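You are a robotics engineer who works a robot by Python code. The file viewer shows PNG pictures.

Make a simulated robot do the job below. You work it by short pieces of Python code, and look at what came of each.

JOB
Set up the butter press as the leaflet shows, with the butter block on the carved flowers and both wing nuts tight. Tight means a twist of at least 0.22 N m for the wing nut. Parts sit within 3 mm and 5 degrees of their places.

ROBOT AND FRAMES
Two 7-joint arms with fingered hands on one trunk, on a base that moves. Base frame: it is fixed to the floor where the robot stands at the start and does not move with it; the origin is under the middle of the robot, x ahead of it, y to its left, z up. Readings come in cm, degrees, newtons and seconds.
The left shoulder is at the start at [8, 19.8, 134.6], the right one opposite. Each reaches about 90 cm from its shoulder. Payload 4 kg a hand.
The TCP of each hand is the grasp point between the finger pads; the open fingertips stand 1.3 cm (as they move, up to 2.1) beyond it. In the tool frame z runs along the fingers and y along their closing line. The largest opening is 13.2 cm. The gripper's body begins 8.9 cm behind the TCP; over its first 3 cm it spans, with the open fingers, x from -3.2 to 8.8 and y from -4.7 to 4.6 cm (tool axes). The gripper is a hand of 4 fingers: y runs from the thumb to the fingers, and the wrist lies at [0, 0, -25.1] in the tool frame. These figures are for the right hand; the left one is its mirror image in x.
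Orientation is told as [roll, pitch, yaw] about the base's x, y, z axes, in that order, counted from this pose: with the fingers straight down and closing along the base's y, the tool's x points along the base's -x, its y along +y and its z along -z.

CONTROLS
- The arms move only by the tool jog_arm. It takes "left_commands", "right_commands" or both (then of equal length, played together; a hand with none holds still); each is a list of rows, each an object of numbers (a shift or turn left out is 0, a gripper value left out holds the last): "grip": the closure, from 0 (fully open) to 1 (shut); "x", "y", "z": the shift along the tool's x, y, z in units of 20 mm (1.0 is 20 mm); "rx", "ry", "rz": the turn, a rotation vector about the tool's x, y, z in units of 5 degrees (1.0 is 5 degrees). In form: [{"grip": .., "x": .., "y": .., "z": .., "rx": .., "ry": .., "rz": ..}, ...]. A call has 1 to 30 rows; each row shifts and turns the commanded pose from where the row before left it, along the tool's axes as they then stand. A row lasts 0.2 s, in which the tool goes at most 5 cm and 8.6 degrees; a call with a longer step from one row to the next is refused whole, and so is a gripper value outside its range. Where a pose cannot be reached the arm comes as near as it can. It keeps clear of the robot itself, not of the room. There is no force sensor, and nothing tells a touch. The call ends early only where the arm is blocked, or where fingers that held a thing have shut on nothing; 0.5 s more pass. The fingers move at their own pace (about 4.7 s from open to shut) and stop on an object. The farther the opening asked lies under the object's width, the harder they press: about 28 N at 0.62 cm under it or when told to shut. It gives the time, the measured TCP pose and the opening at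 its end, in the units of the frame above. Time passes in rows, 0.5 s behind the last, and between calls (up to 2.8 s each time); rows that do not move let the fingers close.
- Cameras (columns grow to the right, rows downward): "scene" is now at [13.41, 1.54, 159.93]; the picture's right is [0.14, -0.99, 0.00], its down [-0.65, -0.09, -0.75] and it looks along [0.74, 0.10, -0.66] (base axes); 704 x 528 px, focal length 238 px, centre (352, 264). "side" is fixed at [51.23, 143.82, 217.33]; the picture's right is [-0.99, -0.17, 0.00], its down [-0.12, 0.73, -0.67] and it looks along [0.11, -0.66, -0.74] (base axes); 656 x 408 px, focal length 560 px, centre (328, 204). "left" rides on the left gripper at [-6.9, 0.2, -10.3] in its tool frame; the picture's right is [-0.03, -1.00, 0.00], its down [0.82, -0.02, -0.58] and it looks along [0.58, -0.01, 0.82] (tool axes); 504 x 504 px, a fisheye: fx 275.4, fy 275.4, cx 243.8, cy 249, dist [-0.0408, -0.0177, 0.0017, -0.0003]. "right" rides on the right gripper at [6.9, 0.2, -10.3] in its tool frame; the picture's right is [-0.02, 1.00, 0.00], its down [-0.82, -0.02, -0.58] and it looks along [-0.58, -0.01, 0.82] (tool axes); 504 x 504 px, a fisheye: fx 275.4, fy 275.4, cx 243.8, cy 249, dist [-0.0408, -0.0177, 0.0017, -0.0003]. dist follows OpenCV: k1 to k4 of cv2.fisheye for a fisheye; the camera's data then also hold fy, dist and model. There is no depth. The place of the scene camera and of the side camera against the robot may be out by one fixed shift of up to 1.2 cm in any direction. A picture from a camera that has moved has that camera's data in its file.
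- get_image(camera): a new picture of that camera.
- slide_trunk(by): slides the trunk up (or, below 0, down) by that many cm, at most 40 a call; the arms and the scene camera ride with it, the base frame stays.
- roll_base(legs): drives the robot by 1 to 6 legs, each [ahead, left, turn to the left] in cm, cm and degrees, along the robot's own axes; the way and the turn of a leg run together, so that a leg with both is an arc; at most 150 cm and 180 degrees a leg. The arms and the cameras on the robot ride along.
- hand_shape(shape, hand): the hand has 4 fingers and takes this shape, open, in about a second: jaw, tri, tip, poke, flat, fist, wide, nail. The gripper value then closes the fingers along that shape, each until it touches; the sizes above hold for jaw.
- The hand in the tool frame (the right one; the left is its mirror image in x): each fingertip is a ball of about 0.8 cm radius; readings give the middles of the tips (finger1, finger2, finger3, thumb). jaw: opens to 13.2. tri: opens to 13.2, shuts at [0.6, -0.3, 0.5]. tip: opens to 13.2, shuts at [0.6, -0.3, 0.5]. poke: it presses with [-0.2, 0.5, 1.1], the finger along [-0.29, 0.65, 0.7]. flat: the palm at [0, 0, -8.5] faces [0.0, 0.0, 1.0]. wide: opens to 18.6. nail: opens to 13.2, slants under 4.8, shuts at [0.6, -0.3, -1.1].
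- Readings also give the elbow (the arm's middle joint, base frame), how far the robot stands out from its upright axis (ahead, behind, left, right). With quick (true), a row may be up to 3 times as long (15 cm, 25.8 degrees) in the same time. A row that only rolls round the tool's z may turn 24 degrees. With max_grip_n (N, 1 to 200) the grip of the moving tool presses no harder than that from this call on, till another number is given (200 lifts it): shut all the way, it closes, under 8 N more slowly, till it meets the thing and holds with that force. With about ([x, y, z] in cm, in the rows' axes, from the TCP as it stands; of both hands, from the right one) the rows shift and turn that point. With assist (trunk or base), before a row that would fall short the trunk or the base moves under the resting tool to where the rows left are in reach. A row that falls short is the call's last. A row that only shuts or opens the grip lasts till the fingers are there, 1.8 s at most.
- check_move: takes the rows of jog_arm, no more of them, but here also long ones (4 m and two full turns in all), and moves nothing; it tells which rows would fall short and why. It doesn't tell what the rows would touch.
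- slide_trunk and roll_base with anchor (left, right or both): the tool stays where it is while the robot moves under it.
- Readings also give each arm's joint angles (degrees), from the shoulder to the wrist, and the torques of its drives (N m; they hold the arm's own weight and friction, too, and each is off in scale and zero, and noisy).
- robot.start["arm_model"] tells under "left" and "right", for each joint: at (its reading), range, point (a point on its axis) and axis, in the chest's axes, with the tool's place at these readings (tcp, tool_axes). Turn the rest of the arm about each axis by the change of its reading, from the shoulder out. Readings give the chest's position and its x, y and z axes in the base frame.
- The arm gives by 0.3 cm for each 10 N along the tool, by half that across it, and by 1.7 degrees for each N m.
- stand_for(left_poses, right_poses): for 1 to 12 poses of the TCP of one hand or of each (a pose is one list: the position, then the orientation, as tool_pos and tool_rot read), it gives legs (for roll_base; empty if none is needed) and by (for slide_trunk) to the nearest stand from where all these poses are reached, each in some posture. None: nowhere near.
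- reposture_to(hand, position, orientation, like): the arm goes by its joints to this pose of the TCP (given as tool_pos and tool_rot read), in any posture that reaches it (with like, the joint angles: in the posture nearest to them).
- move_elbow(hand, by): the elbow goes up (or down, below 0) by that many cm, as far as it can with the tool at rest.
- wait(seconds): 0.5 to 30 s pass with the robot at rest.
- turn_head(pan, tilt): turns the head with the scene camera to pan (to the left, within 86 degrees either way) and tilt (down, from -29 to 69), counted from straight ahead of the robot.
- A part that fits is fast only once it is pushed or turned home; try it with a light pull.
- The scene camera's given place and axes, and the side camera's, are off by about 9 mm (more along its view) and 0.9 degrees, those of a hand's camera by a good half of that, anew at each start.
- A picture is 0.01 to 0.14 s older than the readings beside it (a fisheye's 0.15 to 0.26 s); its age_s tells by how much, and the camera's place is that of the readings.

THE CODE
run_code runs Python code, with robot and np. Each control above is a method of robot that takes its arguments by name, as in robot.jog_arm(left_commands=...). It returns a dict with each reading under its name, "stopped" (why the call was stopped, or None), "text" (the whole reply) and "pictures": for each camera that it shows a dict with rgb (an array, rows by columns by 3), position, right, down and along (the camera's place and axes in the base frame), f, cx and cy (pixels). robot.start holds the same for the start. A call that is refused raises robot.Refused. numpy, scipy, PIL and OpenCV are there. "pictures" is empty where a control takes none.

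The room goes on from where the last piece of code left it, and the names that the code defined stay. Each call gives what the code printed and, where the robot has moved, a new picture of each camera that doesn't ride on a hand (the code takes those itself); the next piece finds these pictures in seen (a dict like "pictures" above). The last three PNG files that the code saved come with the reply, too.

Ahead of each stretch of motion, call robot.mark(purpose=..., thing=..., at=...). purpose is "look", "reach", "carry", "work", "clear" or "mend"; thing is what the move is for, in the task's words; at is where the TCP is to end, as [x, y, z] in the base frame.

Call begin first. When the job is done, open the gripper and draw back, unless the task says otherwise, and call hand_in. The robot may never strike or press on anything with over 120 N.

Request:
begin()

```text
The code runs in /workdir/runs/start0.
t: 0.0
left_tool_pos: [41.44, 37.09, 101.27]
left_tool_rot: [0.0, -0.1, 0.1]
left_gripper_width: 13.17
left_shape: jaw
left_fingertips: [[-1.83, 7.36, 0.47], [1.75, 7.36, 0.46], [1.81, -7.33, 0.51], [-1.86, -7.37, 0.48]]
left_joint angles: [27.4, -29.6, 95.2, 50.5, 67.6, -156.7, 130.1]
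left_joint torques: [-0.3, 7.89, 13.03, 6.09, 0.02, 0.02, -0.1]
left_elbow: [15.62, 23.67, 116.34]
right_tool_pos: [38.84, -2.78, 101.29]
right_tool_rot: [0.0, 0.0, 0.0]
right_gripper_width: 13.2
right_shape: jaw
right_fingertips: [[1.77, 7.39, 0.48], [-1.75, 7.43, 0.46], [-1.82, -7.44, 0.48], [1.83, -7.43, 0.55]]
right_joint angles: [-28.9, -36.4, 95.2, 59.0, 72.9, -162.6, 11.8]
right_joint torques: [0.37, 6.91, 11.46, 5.65, -0.01, 0.02, 0.03]
right_elbow: [13.56, -16.67, 115.24]
trunk travel left (down, up): [-75.6, 8.4]
robot x, y, heading: [-0.33, 0.19, 0.4]
stands out: [50.9, 27.5, 45.4, 32.2]
chest position: [0.19, 0.02, 134.66]
chest axes: [[1.0, 0.0, -0.0014], [0.0, 1.0, -0.0007], [0.0014, 0.0007, 1.0]]
head pan, tilt: [8.0, 41.2]
at 0 s; pictures: scene, side
```

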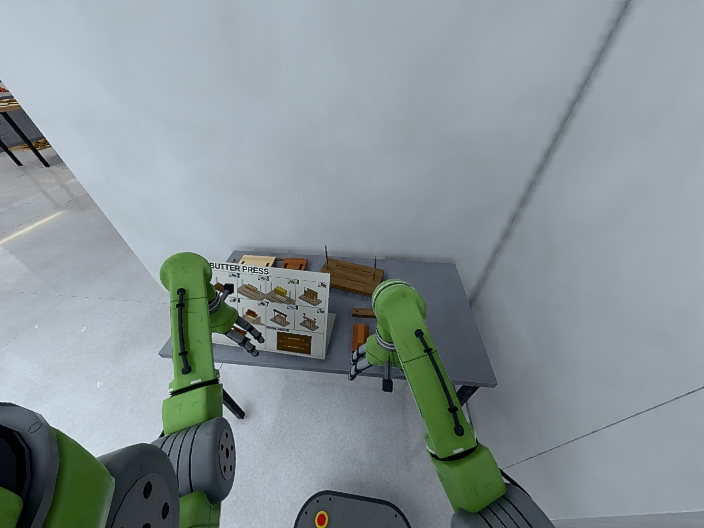

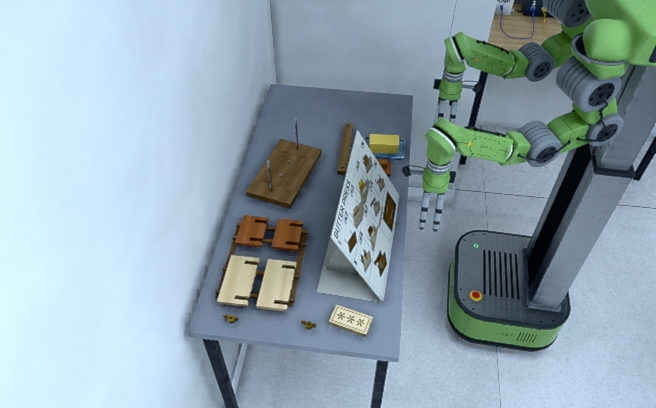

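```python
from PIL import Image
import cv2, json
print(robot.start.keys())
print(robot.start['arm_model'])
def grab(cam):
    r=robot.get_image(camera=cam)
    return r['pictures'][cam]
P={c:grab(c) for c in ['scene','side','left','right']}
for c in P: print(c,{k:v for k,v in P[c].items() if k!='rgb'})
def save(p,name,box=None,s=1):
    im=Image.fromarray(p['rgb'] if isinstance(p,dict) else p)
    if box: im=im.crop(box)
    im=im.resize((int(im.width*s),int(im.height*s)),Image.LANCZOS)
    im.save(name)
save(P['left'],'l.png',s=2);save(P['right'],'r.png',s=2);save(P['scene'],'s.png',(190,230,430,390),5)
```

```text
dict_keys(['stopped', 'text', 't', 'left_tool_pos', 'left_tool_rot', 'left_gripper_width', 'left_shape', 'left_fingertips', 'left_joint angles', 'left_joint torques', 'left_elbow', 'right_tool_pos', 'right_tool_rot', 'right_gripper_width', 'right_shape', 'right_fingertips', 'right_joint angles', 'right_joint torques', 'right_elbow', 'trunk travel left (down, up)', 'robot x, y, heading', 'stands out', 'chest position', 'chest axes', 'head pan, tilt', 'pictures', 'arm_model'])
{'left': {'at': [27.44, -29.62, 95.19, 50.52, 67.58, -156.72, 130.14], 'range': [[-107.0, 107.0], [-66.0, 124.0], [-26.0, 95.0], [2.0, 147.0], [-164.0, 164.0], [-164.0, 164.0], [-172.0, 172.0]], 'point': [[7.8, 19.65, 10.04], [7.81, 19.66, 0.04], [0.46, 15.85, -14.57], [15.36, 23.58, -18.21], [24.55, 28.35, -17.14], [41.07, 36.93, -7.99], [41.09, 36.94, -14.99]], 'axis': [[-0.0014, -0.0007, 1.0], [0.4608, -0.8875, 0.0], [0.4608, -0.8875, 0.0], [0.4608, -0.8875, 0.0], [-0.7965, -0.4135, -0.4412], [-0.5597, -0.6626, 0.4977], [-0.0024, -0.0017, 1.0]], 'slides': [False, False, False, False, False, False, False], 'tcp': [41.13, 36.97, -33.12], 'tool_axes': [[-1.0, 0.0003, -0.0024], [0.0003, 1.0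, 0.0017], [0.0024, 0.0017, -1.0]]}, 'right': {'at': [-28.88, -36.36, 95.18, 59.01, 72.88, -162.55, 11.75], 'range': [[-107.0, 107.0], [-66.0, 124.0], [-26.0, 95.0], [2.0, 147.0], [-164.0, 164.0], [-164.0, 164.0], [-172.0, 172.0]], 'point': [[7.8, -19.85, 10.02], [7.81, -19.84, 0.01], [-0.89, -24.64, -13.53], [13.33, -16.8, -19.12], [22.37, -11.82, -17.73], [38.42, -2.96, -8.02], [38.44, -2.96, -15.02]], 'axis': [[0.0014, 0.0007, -1.0], [0.4829, -0.8757, 0.0001], [0.4829, -0.8757, 0.0001], [0.4829, -0.8757, 0.0001], [0.7738, 0.4268, 0.4681], [0.8494, 0.1772, -0.4971], [0.0035, 0.0006, -1.0]], 'slides': [False, False, False, False, False, False, False], 'tcp': [38.51, -2.95, -33.15], 'tool_axes': [[-1.0, -0.0007, -0.0035], [-0.0007, 1.0, 0.0006], [0.0035, 0.0006, -1.0]]}}
scene {'position': array([ 13.41,   1.54, 159.93]), 'right': array([ 1.390e-01, -9.903e-01,  5.000e-04]), 'down': array([-0.6531, -0.092 , -0.7516]), 'along': array([ 0.7444,  0.1042, -0.6596]), 'f': 238.1, 'cx': 352.0, 'cy': 264.0, 'age_s': 0.03}
side {'position': array([ 51.23, 143.82, 217.33]), 'right': array([-0.986 , -0.1667,  0.    ]), 'down': array([-0.1241,  0.7336, -0.6681]), 'along': array([ 0.1114, -0.6588, -0.7441]), 'f': 560.5, 'cx': 328.0, 'cy': 204.0, 'age_s': 0.025}
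left {'position': array([ 48.34,  37.21, 111.73]), 'right': array([ 2.470e-02, -9.997e-01, -3.000e-04]), 'down': array([-0.8161, -0.0203,  0.5775]), 'along': array([-0.5774, -0.0141, -0.8164]), 'f': 275.4, 'cx': 243.8, 'cy': 249.0, 'fy': 275.4, 'dist': array([-0.0408, -0.0177,  0.0017, -0.0003]), 'model': 'fisheye', 'age_s': 0.237}
right {'position': array([ 31.79,  -2.68, 111.77]), 'right': array([2.520e-02, 9.997e-01, 6.000e-04]), 'down': array([ 0.8154, -0.0209,  0.5786]), 'along': array([ 0.5784, -0.0141, -0.8156]), 'f': 275.4, 'cx': 243.8, 'cy': 249.0, 'fy': 275.4, 'dist': array([-0.0408, -0.0177,  0.0017, -0.0003]), 'model': 'fisheye', 'age_s': 0.21}
at 0 s; pictures: l.png, r.png, s.png
```

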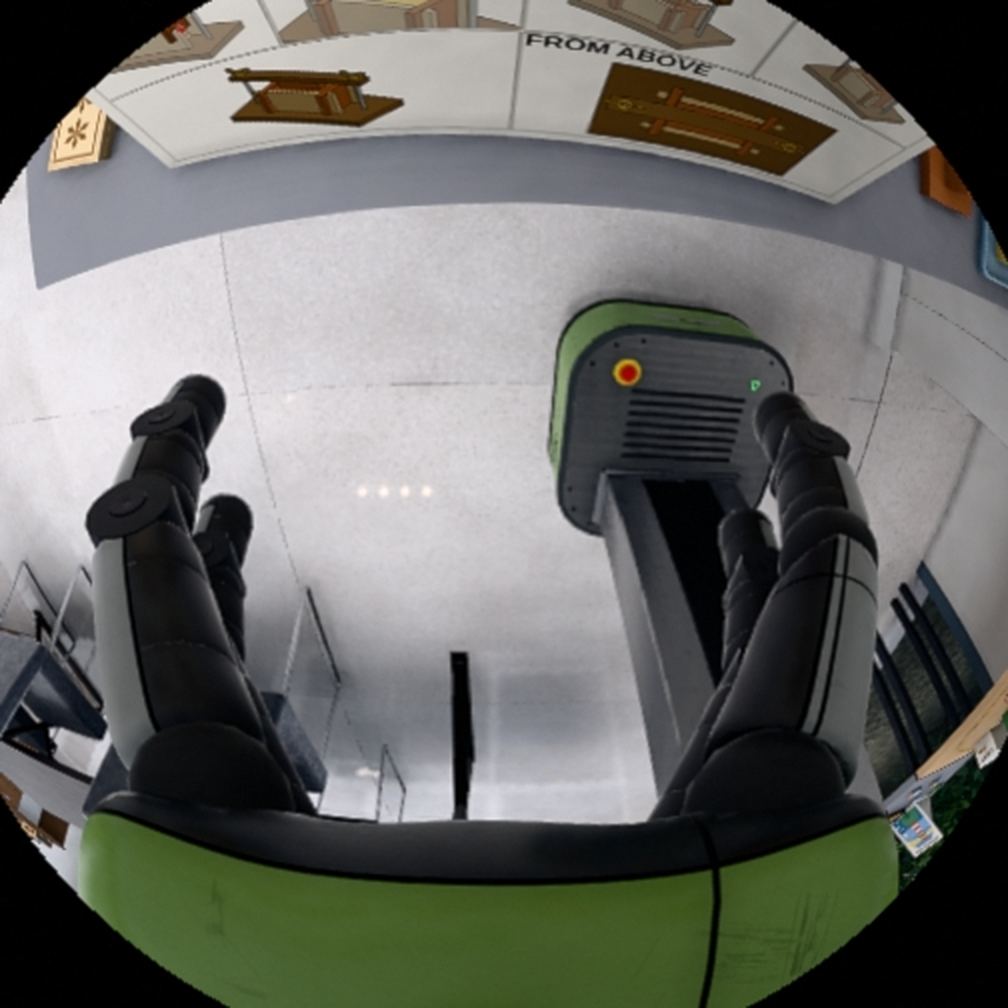

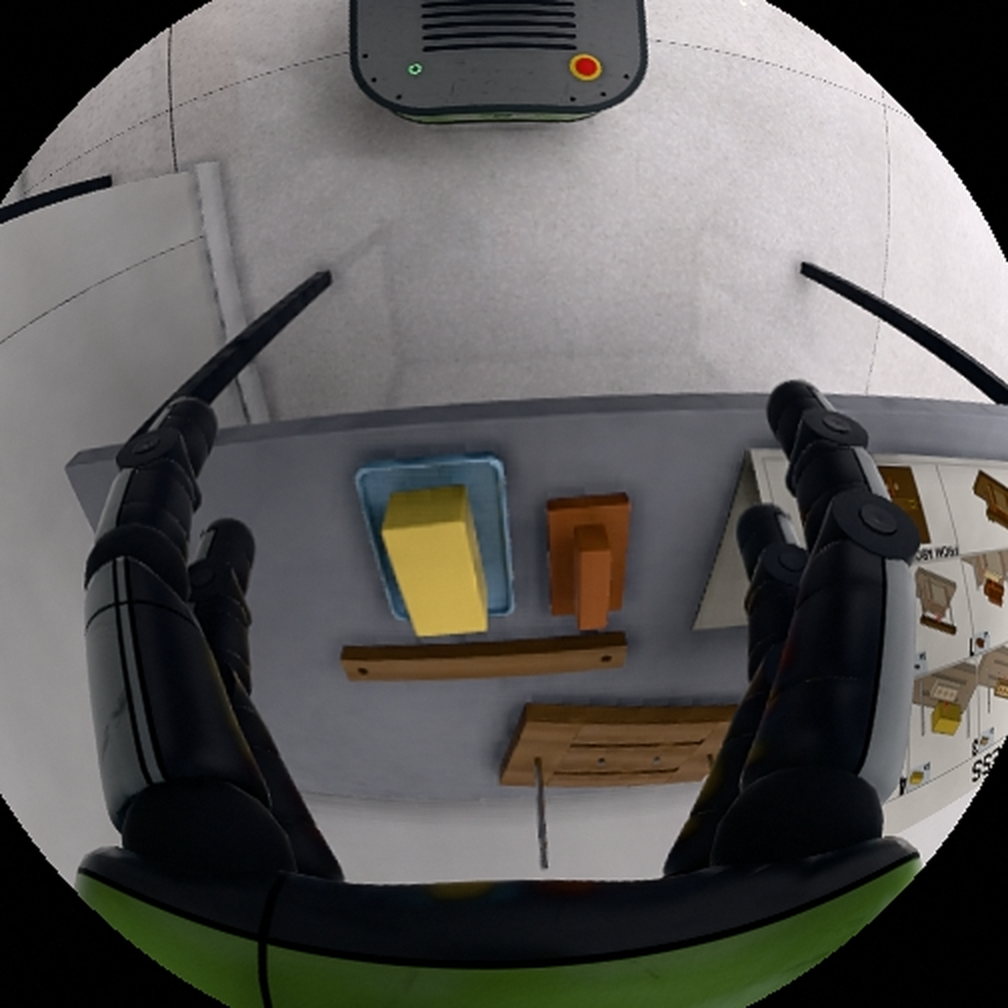

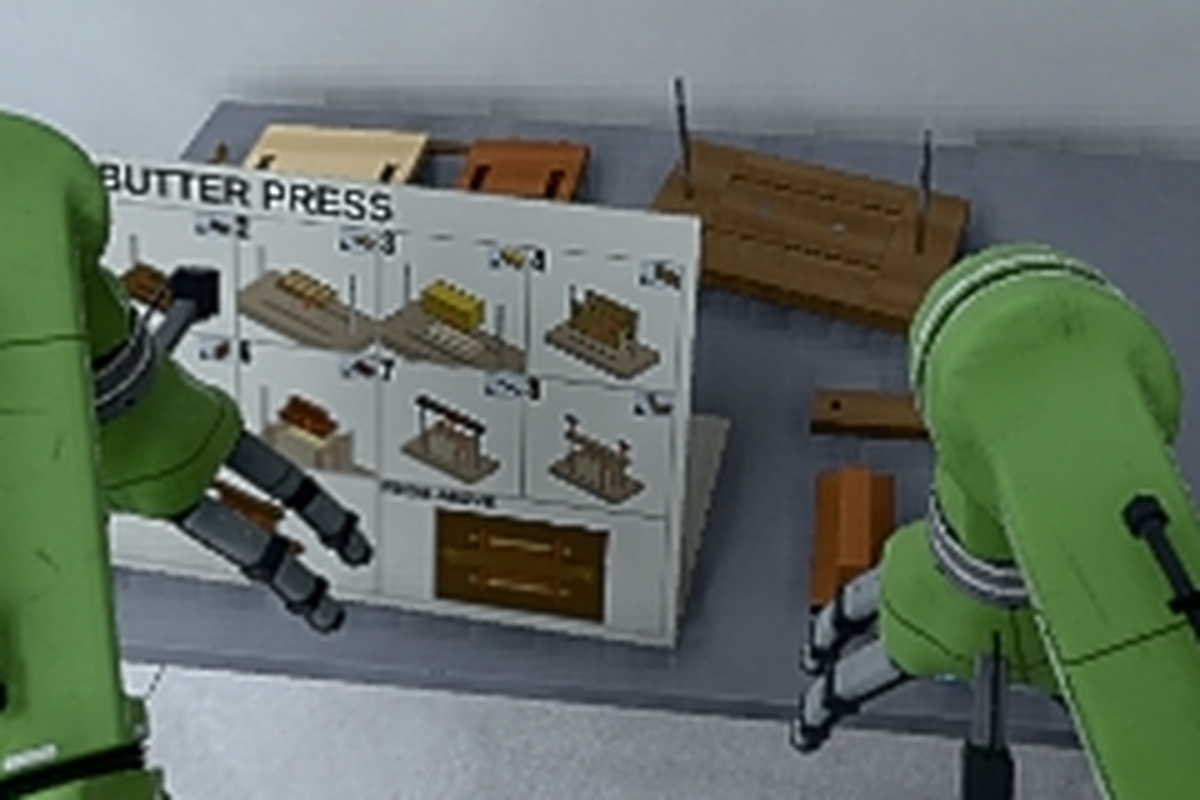

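```python
save(P['side'],'a.png',(180,200,420,370),6)
save(P['side'],'b.png',(220,80,430,230),6)
save(P['right'],'c.png',(404,220,504,410),6)
```

```text
at 0 s; pictures: a.png, b.png, c.png
```

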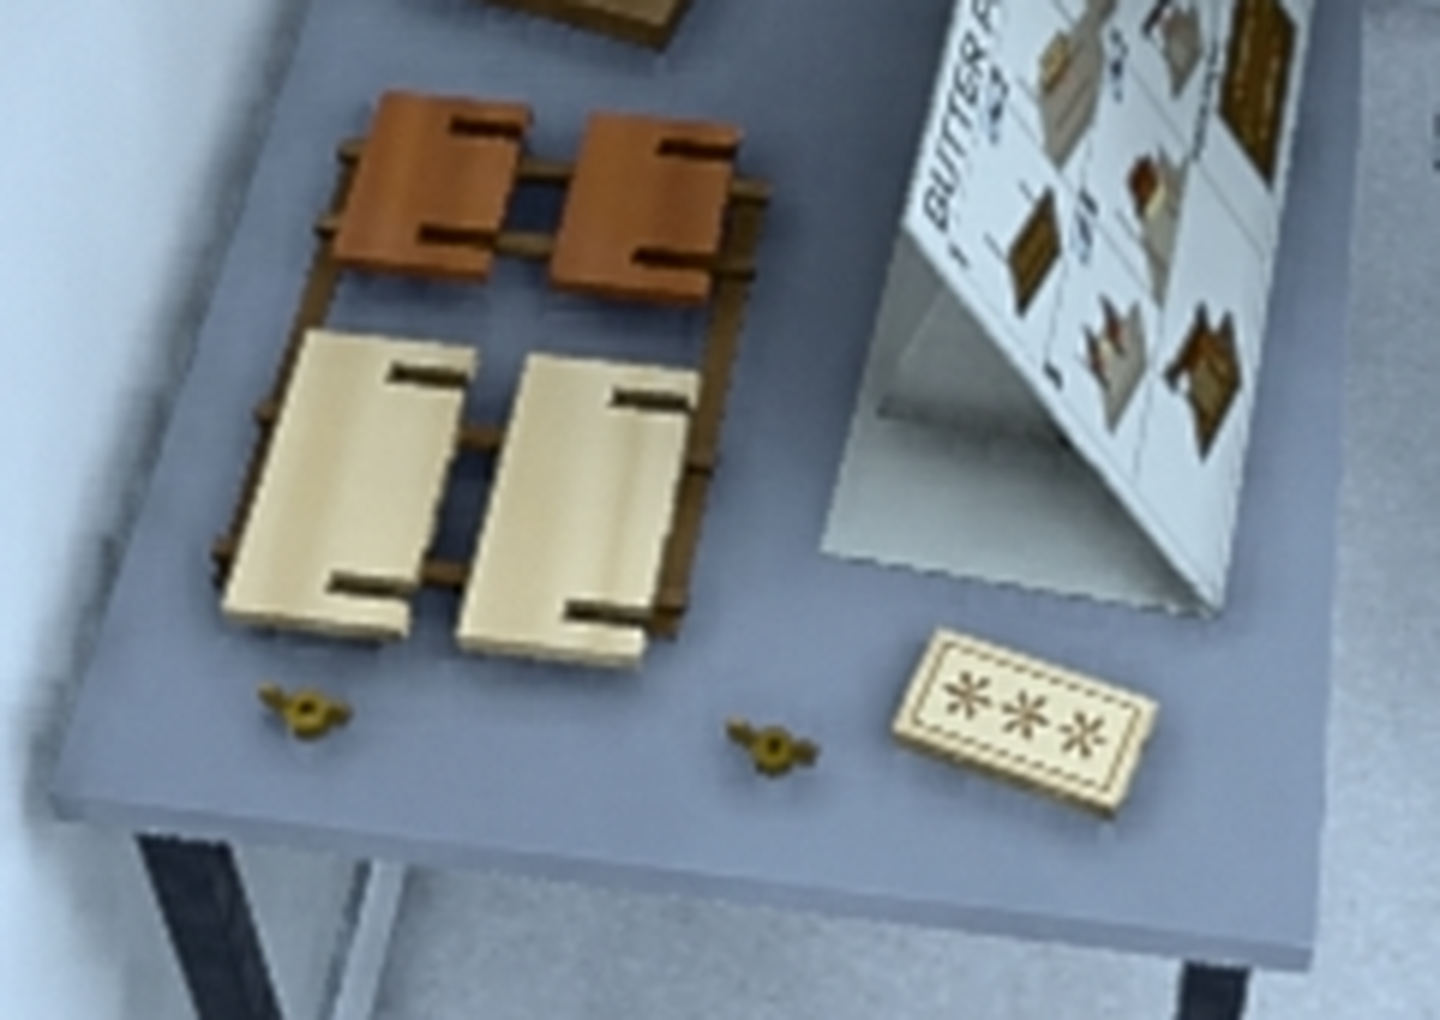

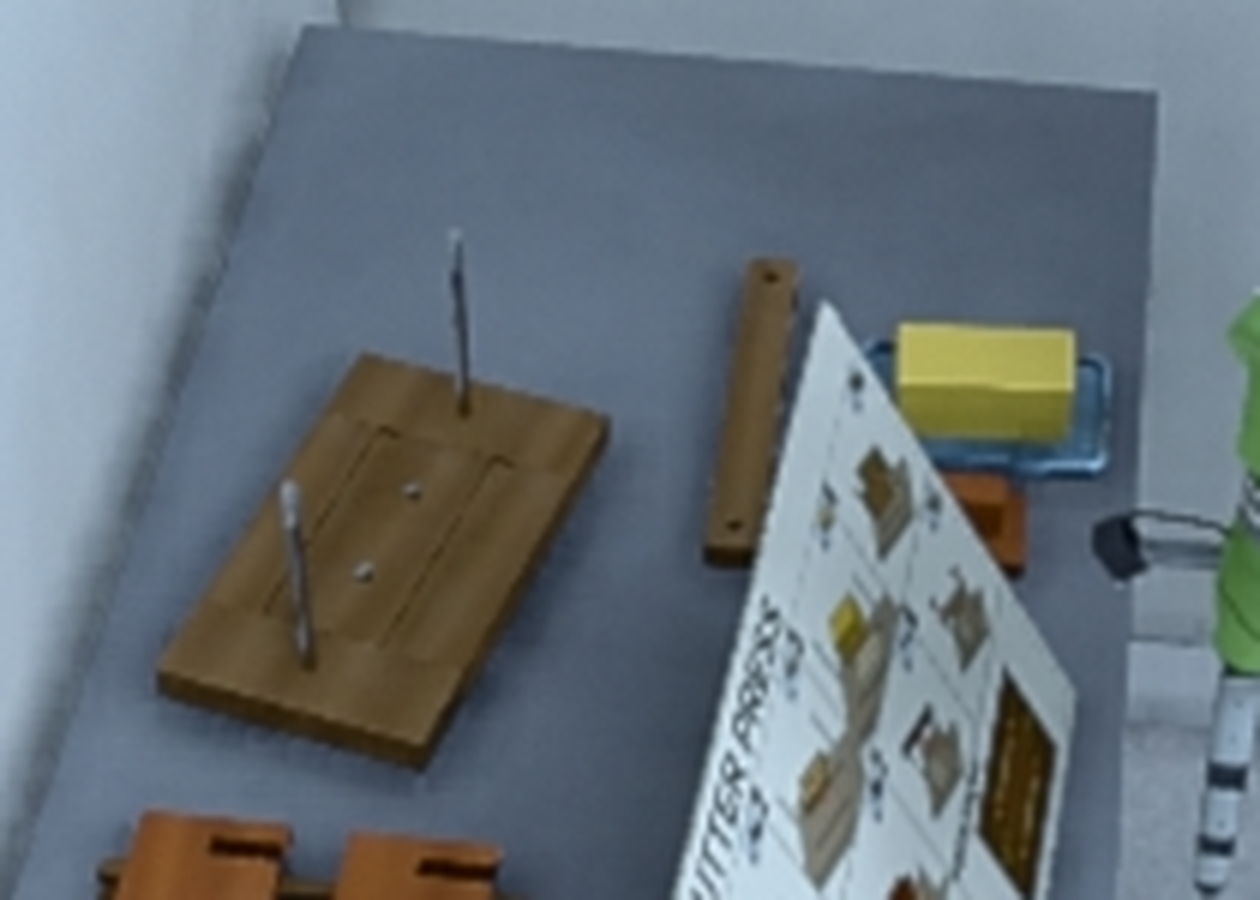

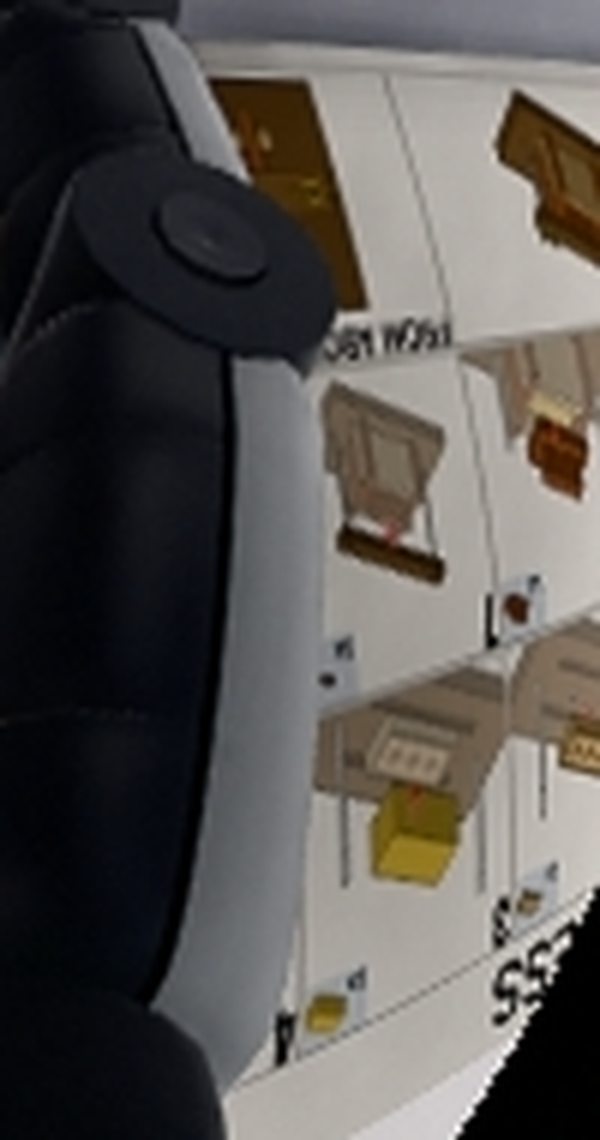

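```python
from scipy.spatial.transform import Rotation as Rot
from scipy.optimize import least_squares
np.set_printoptions(precision=2,suppress=True,linewidth=160)
def camR(p): return np.array([p['right'],p['down'],p['along']]).T
def ray(p,u,v):
    x=(u-p['cx'])/p['f']; y=(v-p['cy'])/p.get('fy',p['f'])
    if p.get('model')=='fisheye':
        td=np.hypot(x,y); k=p['dist']; t=td
        for _ in range(20):
            f=t*(1+k[0]*t**2+k[1]*t**4+k[2]*t**6+k[3]*t**8)-td
            df=1+3*k[0]*t**2+5*k[1]*t**4+7*k[2]*t**6+9*k[3]*t**8
            t-=f/df
        s=np.sin(t)/max(td,1e-9); d=np.array([x*s,y*s,np.cos(t)])
    else: d=np.array([x,y,1.]); d/=np.linalg.norm(d)
    return camR(p)@d
def proj(p,X):
    X=np.atleast_2d(np.array(X,float)); c=(X-p['position'])@camR(p)
    if p.get('model')=='fisheye':
        r=np.hypot(c[:,0],c[:,1]); t=np.arctan2(r,c[:,2]); k=p['dist']
        td=t*(1+k[0]*t**2+k[1]*t**4+k[2]*t**6+k[3]*t**8); s=td/np.maximum(r,1e-9)
        return np.c_[p['cx']+p['f']*c[:,0]*s,p['cy']+p['f']*c[:,1]*s]
    return np.c_[p['cx']+p['f']*c[:,0]/c[:,2],p['cy']+p['f']*c[:,1]/c[:,2]]
def onz(p,u,v,z):
    d=ray(p,u,v); return p['position']+d*(z-p['position'][2])/d[2]
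def tri(*obs):
    A=np.zeros((3,3));b=np.zeros(3)
    for p,u,v in obs:
        d=ray(p,u,v);M=np.eye(3)-np.outer(d,d);A+=M;b+=M@p['position']
    X=np.linalg.solve(A,b)
    return X,[float(np.linalg.norm(np.cross(X-p['position'],ray(p,u,v)))) for p,u,v in obs]
P0=P
S=P['side'];C=P['scene'];Rr=P['right'];L=P['left']
fa=lambda x,y:(180+x/6-.5,200+y/6-.5)
fb=lambda x,y:(220+x/6-.5,80+y/6-.5)
fs=lambda x,y:(190+x/5-.5,230+y/5-.5)
f2=lambda x,y:(x/2-.5,y/2-.5)
print('table near right',tri((S,*fb(1157,93)),(C,497,383),(Rr,*f2(66,466))))
print('table far right',tri((S,*fb(305,27)),(C,456,263)))
print('table far left',tri((S,*fa(52,795)),(C,*fs(222,103))))
print('table near left',tri((S,*fa(1310,945)),(C,159,353),(L,*f2(37,285))))
print('rodR top',tri((S,*fb(456,232)),(C,*fs(928,130)),(Rr,*f2(545,868))))
print('rodL top',tri((S,*fb(289,483)),(C,*fs(679,78))))
print('rodR bot',tri((S,*fb(464,410)),(C,*fs(920,250)),(Rr,*f2(539,760))))
print('rodL bot',tri((S,*fb(308,662)),(C,*fs(689,195)),(Rr,*f2(711,756))))
print('leaflet top right',tri((S,*fb(824,300)),(C,*fs(699,217))))
print('leaflet bot right',tri((S,*fb(1076,692)),(C,*fs(674,646)),(Rr,*f2(749,450)),(L,*f2(834,203))))
print('leaflet bot left',tri((S,*fa(1220,610)),(L,*f2(170,167))))
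print('bar holeL',tri((S,*fb(735,524)),(C,*fs(836,405)),(Rr,*f2(606,658))))
print('bar holeR',tri((S,*fb(771,275)),(Rr,*f2(363,671))))
```

```text
table near right (array([ 49.19, -38.31,  82.57]), [0.90484846994623, 1.677115194032106, 0.7892554821122376])
table far right (array([105.41, -35.51,  83.75]), [1.254888216848734, 1.255061971573082])
table far left (array([101.12,  76.15,  83.34]), [0.7474766893405466, 0.7475503296291646])
table near left (array([45.12, 73.14, 80.76]), [0.5753259204180353, 1.4200215947738566, 1.352836788345697])
rodR top (array([87.02,  2.03, 98.02]), [0.8821146361314088, 1.8794926773457943, 1.3101226651362983])
rodL top (array([90.62, 24.05, 99.62]), [0.8427175104443478, 0.8428949409570675])
rodR bot (array([86.99,  1.95, 84.69]), [0.7383653336818151, 1.6904137542269657, 1.1389352980131193])
rodL bot (array([91.17, 23.42, 84.68]), [0.7010606234254956, 1.7509861715864579, 1.3160574844765904])
leaflet top right (array([ 64.69,  16.25, 108.88]), [0.9024064589606285, 0.9025413313749615])
leaflet bot right (array([50.  , 15.82, 81.71]), [0.8390878371884924, 1.5525410679201554, 0.9199941516125517, 0.3210643533066857])
leaflet bot left (array([50.46, 56.73, 80.69]), [0.27457747233099483, 0.27510505395439416])
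bar holeL (array([70.25,  7.25, 83.32]), [0.8317419693354319, 1.6966086862537126, 1.1010245732112833])
bar holeR (array([ 70.6 , -14.8 ,  82.98]), [0.026837591174102587, 0.034370224527016824])
at 0 s; pictures: none, as the robot has not moved
```

```python
ZT=81.5
for n,pts,z in [('plate',[(941,630),(1158,700),(1114,803),(893,724)],82.7),('nuts',[(308,708),(772,746)],83),
  ('longFar',[(308,330),(477,349),(408,622),(222,598)],85),('longNear',[(526,353),(700,373),(643,648),(458,626)],85),
  ('shortFar',[(384,92),(532,106),(489,262),(333,246)],85),('shortNear',[(592,111),(743,126),(706,285),(551,269)],85),('leafbase',[(820,550),(1220,612)],81.5)]:
    print(n,[onz(S,*fa(*q),z)[:2] for q in pts])
print('base',[onz(S,*fb(*q),83.7)[:2] for q in [(361,353),(610,416),(425,745),(159,672)]])
AM=robot.start['arm_model']
def fk(hand,q,chest=np.array([0,0,134.66]),CA=np.eye(3)):
    m=AM[hand];R=np.eye(3);t=np.zeros(3);pts=[];axs=[]
    for i in range(7):
        p=np.array(m['point'][i]);a=np.array(m['axis'][i]);a=a/np.linalg.norm(a)
        pts.append(R@p+t);axs.append(R@a)
        Ri=Rot.from_rotvec(a*np.radians(q[i]-m['at'][i])).as_matrix()
        t=R@(p-Ri@p)+t;R=R@Ri
    tcp=R@np.array(m['tcp'])+t;T=R@np.array(m['tool_axes']).T
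    return CA@tcp+chest,CA@T,np.array(pts)@CA.T+chest,np.array(axs)@CA.T
R0=np.diag([-1.,1,-1])
def rpy2R(r): return Rot.from_euler('xyz',r,degrees=True).as_matrix()@R0
def R2rpy(R): return Rot.from_matrix(R@R0).as_euler('xyz',degrees=True)
r=robot.check_move(left_commands=[{'rz':30}])
print(r)
```

```text
plate [array([62.84, 61.26]), array([52.5 , 63.26]), array([53.84, 68.79]), array([64.21, 66.5 ])]
nuts [array([90.52, 70.29]), array([69.37, 68.69])]
longFar [array([95.84, 51.06]), array([87.4, 50.8]), array([86.69, 66.31]), array([95.44, 66.5 ])]
longNear [array([84.99, 50.63]), array([76.4, 50.4]), array([75.82, 65.86]), array([84.38, 66.14])]
shortFar [array([96.27, 35.53]), array([88.46, 35.18]), array([88.14, 45.49]), array([96.08, 45.81])]
shortNear [array([85.32, 34.99]), array([77.42, 34.69]), array([77.2, 45.1]), array([85. , 45.4])]
leafbase [array([69.32, 57.13]), array([50.18, 57.38])]
base [array([93.57, -2.76]), array([77.95,  0.22]), array([83.17, 27.38]), array([98.59, 24.56])]
{'stopped': None, 'text': 'every row is in reach\nleft fingertips at the last pose, as now bent (base frame): [[43.5, 29.7, 100.9], [46.6, 31.5, 100.9], [39.2, 44.4, 100.9], [36.1, 42.6, 100.9]]', 'every row is in reach': '', 'left fingertips at the last pose, as now bent (base frame)': [[43.5, 29.7, 100.9], [46.6, 31.5, 100.9], [39.2, 44.4, 100.9], [36.1, 42.6, 100.9]], 'pictures': {}}
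at 0 s; pictures: scene, side
```

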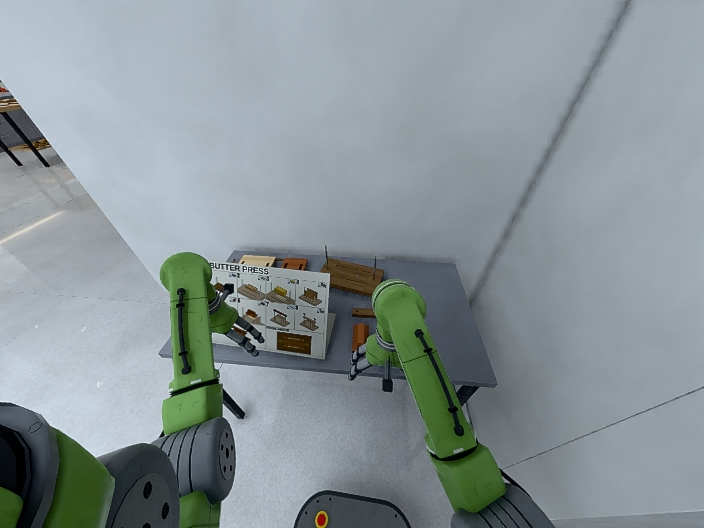

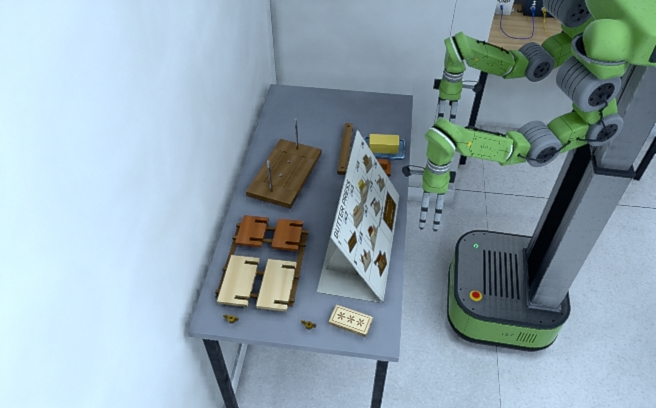

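```python
ST=dict(robot.start)
def upd(r):
    for k,v in r.items():
        if k not in('pictures',): ST[k]=v
    if r.get('stopped'): print('STOPPED:',r['stopped'])
    return r
def pose(h): return np.array(ST[h+'_tool_pos'],float),rpy2R(ST[h+'_tool_rot'])
def Q(h): return np.array(ST[h+'_joint angles'],float)
def chest(): return np.array(ST['chest position'],float),np.array(ST['chest axes'],float).T
def show(*hs):
    for h in hs or ('left','right'):
        print(h,ST[h+'_tool_pos'],ST[h+'_tool_rot'],'w',ST[h+'_gripper_width'],'q',ST[h+'_joint angles'],'el',ST[h+'_elbow'],'\n   tq',ST[h+'_joint torques'],'tips',ST[h+'_fingertips'])
    print('t',ST['t'],'chest',ST['chest position'],'base',ST['robot x, y, heading'])
def asR(r):
    r=np.array(r,float); return r if r.shape==(3,3) else rpy2R(r)
def path(start,wps,v=3.0,w=7.5,blend=0.0,n=None):
    # wps: (pos,rot); returns list of poses, one per row. blend: corner rounding in rows
    K=[start]+[(np.array(a[0],float),asR(a[1])) for a in wps]
    d=[max(np.linalg.norm(K[i+1][0]-K[i][0])/(wps[i][2] if len(wps[i])>2 else v),np.degrees(Rot.from_matrix(K[i][1].T@K[i+1][1]).magnitude())/w,1e-6) for i in range(len(K)-1)]
    s=np.r_[0,np.cumsum(d)];N=n or max(1,int(np.ceil(s[-1]-1e-6)))
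    def at(u):
        u=min(max(u,0),s[-1]);i=min(np.searchsorted(s,u,side='right')-1,len(d)-1);f=(u-s[i])/d[i]
        return K[i][0]*(1-f)+K[i+1][0]*f,K[i][1]@Rot.from_rotvec(Rot.from_matrix(K[i][1].T@K[i+1][1]).as_rotvec()*f).as_matrix()
    out=[]
    for k in range(1,N+1):
        u=s[-1]*k/N;b=min(blend,u,s[-1]-u)
        if b>1e-6:
            ps=[at(u+x) for x in np.linspace(-b,b,9)]
            out.append((np.mean([a[0] for a in ps],0),Rot.from_matrix([a[1] for a in ps]).mean().as_matrix()))
        else: out.append(at(u))
    return out
def rows_of(start,ps,grip=None):
    rows=[];p,R=start
    for i,(p2,R2) in enumerate(ps):
        d=R.T@(p2-p)/2;r=np.degrees(Rot.from_matrix(R.T@R2).as_rotvec())/5
        row=dict(zip(['x','y','z','rx','ry','rz'],map(float,np.r_[d,r])))
        g=grip[i] if isinstance(grip,(list,np.ndarray)) else grip
        if g is not None: row['grip']=float(g)
        rows.append(row);p,R=p2,R2
    return rows
def ik(h,q,p,R,ch=None,it=60):
    ch=ch or chest();q=np.array(q,float);rg=np.array(AM[h]['range'])
    for _ in range(it):
        t,T,pts,ax=fk(h,q,*ch)
        e=np.r_[(p-t)/100,Rot.from_matrix(R@T.T).as_rotvec()*.3]
        if np.linalg.norm(e)<1e-4: break
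        J=np.r_[np.cross(ax,(t-pts)/100).T,ax.T*.3]
        free=np.ones(7,bool)
        for _2 in range(3):
            Jf=J*free;dq=np.degrees(Jf.T@np.linalg.solve(Jf@Jf.T+1e-5*np.eye(6),e))
            hit=((q<=rg[:,0]+1e-6)&(dq<0))|((q>=rg[:,1]-1e-6)&(dq>0))
            if not hit.any():break
            free&=~hit
        m=np.abs(dq).max()
        if m>10:dq*=10/m
        q=np.clip(q+dq,rg[:,0],rg[:,1])
    return q,np.linalg.norm(e)*100
def sim(h,ps,q=None,ch=None,every=4):
    q=Q(h) if q is None else q;ch=ch or chest()
    for i,(p,R) in enumerate(ps):
        q,e=ik(h,q,p,R,ch)
        if every and (i%every==0 or i==len(ps)-1 or e>.1):
            pts=fk(h,q,*ch)[2];print(i,p.round(0),R2rpy(R).round(0),'q',q.round(0),'e%.2f'%e,'el',pts[3].round(0),'wr',pts[5].round(0))
    return q
def camtool(h,p,pos):
    t,T=pos;return T.T@(p['position']-t),T.T@camR(p)
CT={h:camtool(h,P[h],pose(h)) for h in('left','right')}
def vcam(h,t,T):
    c=dict(P0[h]);c['position']=t+T@CT[h][0];M=T@CT[h][1];c['right'],c['down'],c['along']=M.T;return c
LEAF=np.array([[64.7,57.3,108.9],[64.7,16.2,108.9],[50.2,16,81.7],[50.2,57.2,81.7]])
for pos,rot in [([38,36.5,107],[0,20,-180]),([38,36.5,104],[0,35,-180]),([40,36.5,103],[0,45,-180]),([42,36.5,103],[0,50,-180])]:
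    c=vcam('left',np.array(pos),rpy2R(rot));print(rpy2R(rot)[:,2],c['position'],proj(c,LEAF).round(0).tolist())
for pos,rot in [([42,36.5,95],[0,-70,0]),([42,36.5,92],[0,-60,0]),([42,36.5,97],[0,-80,0])]:
    c=vcam('left',np.array(pos),rpy2R(rot));print(rpy2R(rot)[:,2],c['position'],proj(c,LEAF).round(0).tolist())
sim('left',path(pose('left'),[([42,36.5,95],[0,-70,0])]))
```

```text
[ 0.34  0.   -0.94] [ 27.93  36.39 114.45] [[381.0, 363.0], [100.0, 358.0], [111.0, 154.0], [376.0, 160.0]]
[ 0.57  0.   -0.82] [ 26.34  36.39 108.59] [[377.0, 338.0], [105.0, 334.0], [99.0, 124.0], [389.0, 130.0]]
[ 0.71  0.   -0.71] [ 27.72  36.39 105.5 ] [[380.0, 316.0], [103.0, 311.0], [86.0, 93.0], [404.0, 101.0]]
[ 0.77  0.   -0.64] [ 29.55  36.39 104.42] [[385.0, 302.0], [98.0, 298.0], [76.0, 73.0], [415.0, 81.0]]
[ 0.94  0.   -0.34] [ 34.55  36.61 105.07] [[66.0, 10.0], [425.0, 17.0], [411.0, 256.0], [70.0, 249.0]]
[ 0.87  0.   -0.5 ] [ 36.41  36.61 103.22] [[52.0, -20.0], [441.0, -13.0], [424.0, 221.0], [58.0, 214.0]]
[ 0.98  0.   -0.17] [ 32.91  36.61 105.63] [[77.0, 43.0], [412.0, 49.0], [405.0, 288.0], [75.0, 282.0]]
0 [ 41.  37. 101.] [-0. -7.  0.] q [  30.  -33.   87.   65.   65. -149.  123.] e0.00 el [ 14.  23. 114.] wr [ 38.  37. 126.]
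4 [42. 37. 98.] [ -0. -35.   0.] q [  42.  -41.   59.  102.   59. -111.   91.] e0.01 el [  6.  18. 107.] wr [ 27.  37. 119.]
8 [42. 37. 96.] [ -0. -63.   0.] q [ 56. -43.  35. 108.  76. -77.  48.] e0.00 el [  2.  11. 105.] wr [ 20.  37. 107.]
9 [42. 36. 95.] [  0. -70.  -0.] q [ 58. -42.  31. 105.  85. -73.  37.] e0.00 el [  2.  10. 105.] wr [ 18.  36. 104.]
at 0 s; pictures: none, as the robot has not moved
```

```python
CMD={h:pose(h) for h in('left','right')}
def play(h,ps,grip=None,start=None,**kw):
    start=start or pose(h)
    rows=rows_of(start,ps,grip)
    for i in range(0,len(rows),30):
        r=upd(robot.jog_arm(**{h+'_commands':rows[i:i+30]},**kw))
        if r['stopped']: print(r['text']);break
    CMD[h]=ps[-1]
    p,R=pose(h);print(h,'err',(p-ps[-1][0]).round(2),np.degrees(Rot.from_matrix(R@ps[-1][1].T).as_rotvec()).round(2))
    return r
def chk(h,ps):
    rows=rows_of(pose(h),ps)
    return robot.check_move(**{h+'_commands':rows})['text']
ps=path(pose('left'),[([43,36.5,97],[0,-75,0])])
t=chk('left',ps);print(t)
if t.startswith('every'):
    robot.mark(purpose='look',thing='leaflet',at=[43,36.5,97])
    r=play('left',ps);print(r['text']);print(r['pictures'].keys())
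    LF=[grab('left') for i in range(6)]
    LF1=dict(LF[0]);LF1['rgb']=np.mean([a['rgb'] for a in LF],0).astype(np.uint8)
    save(LF1,'l.png',(0,0,504,300),3)
```

```text
every row is in reach
left fingertips at the last pose, as now bent (base frame): [[43.8, 43.8, 98.8], [42.9, 43.8, 95.3], [42.9, 29.0, 95.3], [43.8, 29.0, 98.8]]
left err [-0.16 -0.09  0.12] [ 0.08 -0.   -0.21]
t: 3.1
left_tool_pos: [42.84, 36.41, 97.12]
left_tool_rot: [0.3, -75.0, -0.5]
left_gripper_width: 13.17
left_shape: jaw
left_fingertips: [[-1.83, 7.36, 0.47], [1.75, 7.36, 0.46], [1.81, -7.33, 0.51], [-1.86, -7.37, 0.48]]
left_joint angles: [57.8, -39.4, 26.5, 108.5, 89.4, -71.9, 35.1]
left_joint torques: [-0.7, 0.19, 7.42, 7.21, 0.85, 0.59, -0.05]
left_elbow: [2.03, 10.54, 104.22]
right_tool_pos: [38.79, -2.8, 101.3]
right_tool_rot: [-0.1, 0.0, 0.0]
right_gripper_width: 13.2
right_shape: jaw
right_fingertips: [[1.77, 7.39, 0.48], [-1.75, 7.43, 0.46], [-1.82, -7.44, 0.48], [1.83, -7.43, 0.55]]
right_joint angles: [-28.9, -36.6, 96.3, 58.1, 72.8, -162.5, 11.7]
right_joint torques: [0.49, 7.02, 11.5, 5.85, -0.04, 0.03, 0.02]
right_elbow: [13.56, -16.67, 115.24]
left joints allow a turn about the tool's z of: [210.0, -140.0]
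trunk travel left (down, up): [-75.6, 8.4]
robot x, y, heading: [-0.33, 0.19, 0.4]
stands out: [45.0, 27.5, 44.8, 32.3]
chest position: [0.11, -0.08, 134.46]
chest axes: [[1.0, 0.0, -0.0009], [0.0, 1.0, -0.0004], [0.0009, 0.0004, 1.0]]
head pan, tilt: [8.0, 41.2]
dict_keys([])
at 3 s; pictures: scene, side, l.png
```

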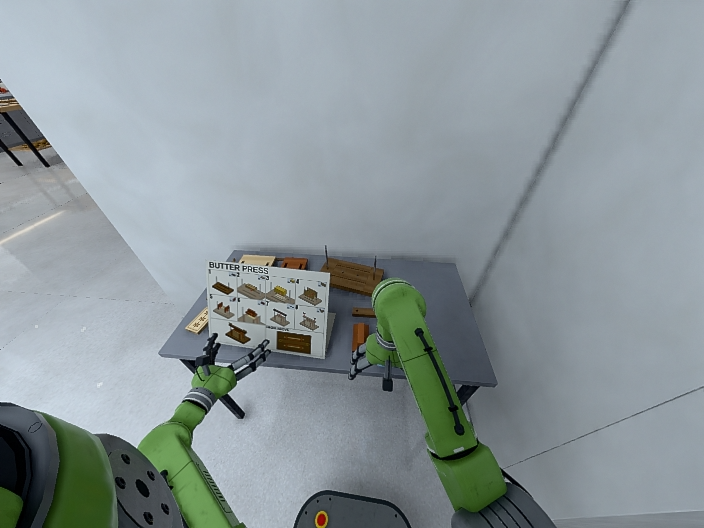

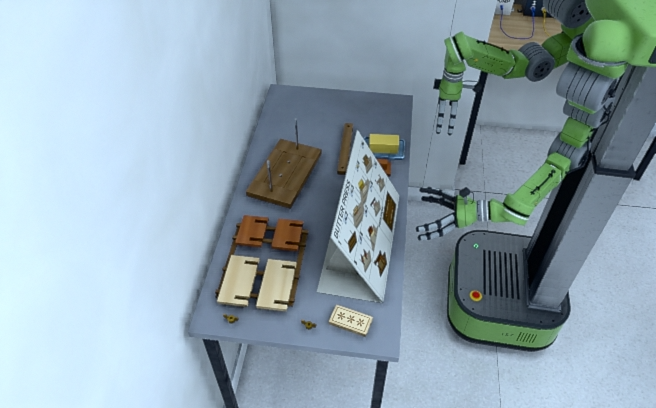

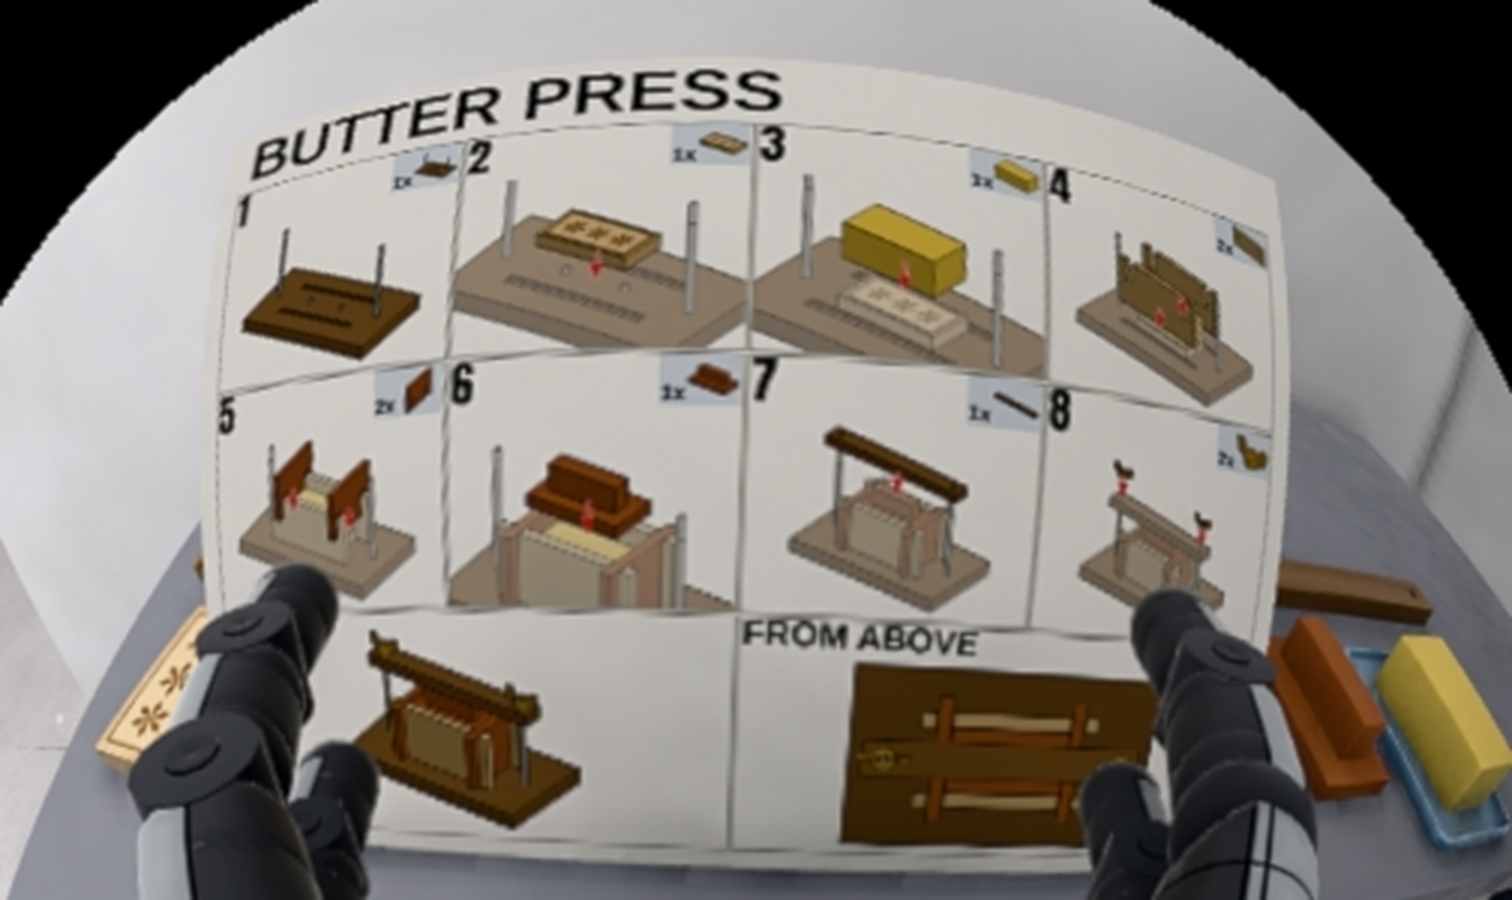

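```python
ims=[Image.fromarray(LF1['rgb']).crop(b).resize((720,720),Image.BICUBIC) for b in [(345,60,425,140),(70,125,150,205),(348,130,428,210),(115,202,195,282)]]
W=Image.new('RGB',(1440,1440))
for i,a in enumerate(ims): W.paste(a,(720*(i%2),720*(i//2)))
W.save('a.png')
print(np.abs(LF[0]['rgb'].astype(int)-LF[1]['rgb']).mean())
save(seen['side'],'b.png',(400,0,656,360),4)
save(P0['side'],'c.png',(400,0,656,240),5)
f3=lambda x,y:(x/3-.5,y/3-.5)
print('leaf TL',tri((S,*fa(905,222)),(LF1,*f3(237,140)),(seen['scene'],207,261.5)))
print('leaf TR',tri((S,*fb(824,300)),(C,*fs(699,217)),(LF1,*f3(1275,182))))
```

```text
0.76942791005291
leaf TL (array([ 65.89,  57.06, 107.22]), [0.5784019429177818, 1.0098753905472595, 1.0665749115994516])
leaf TR (array([ 64.92,  15.56, 107.47]), [0.7534742715342364, 1.7477272637860612, 1.332529943574326])
at 3 s; pictures: a.png, b.png, c.png
```

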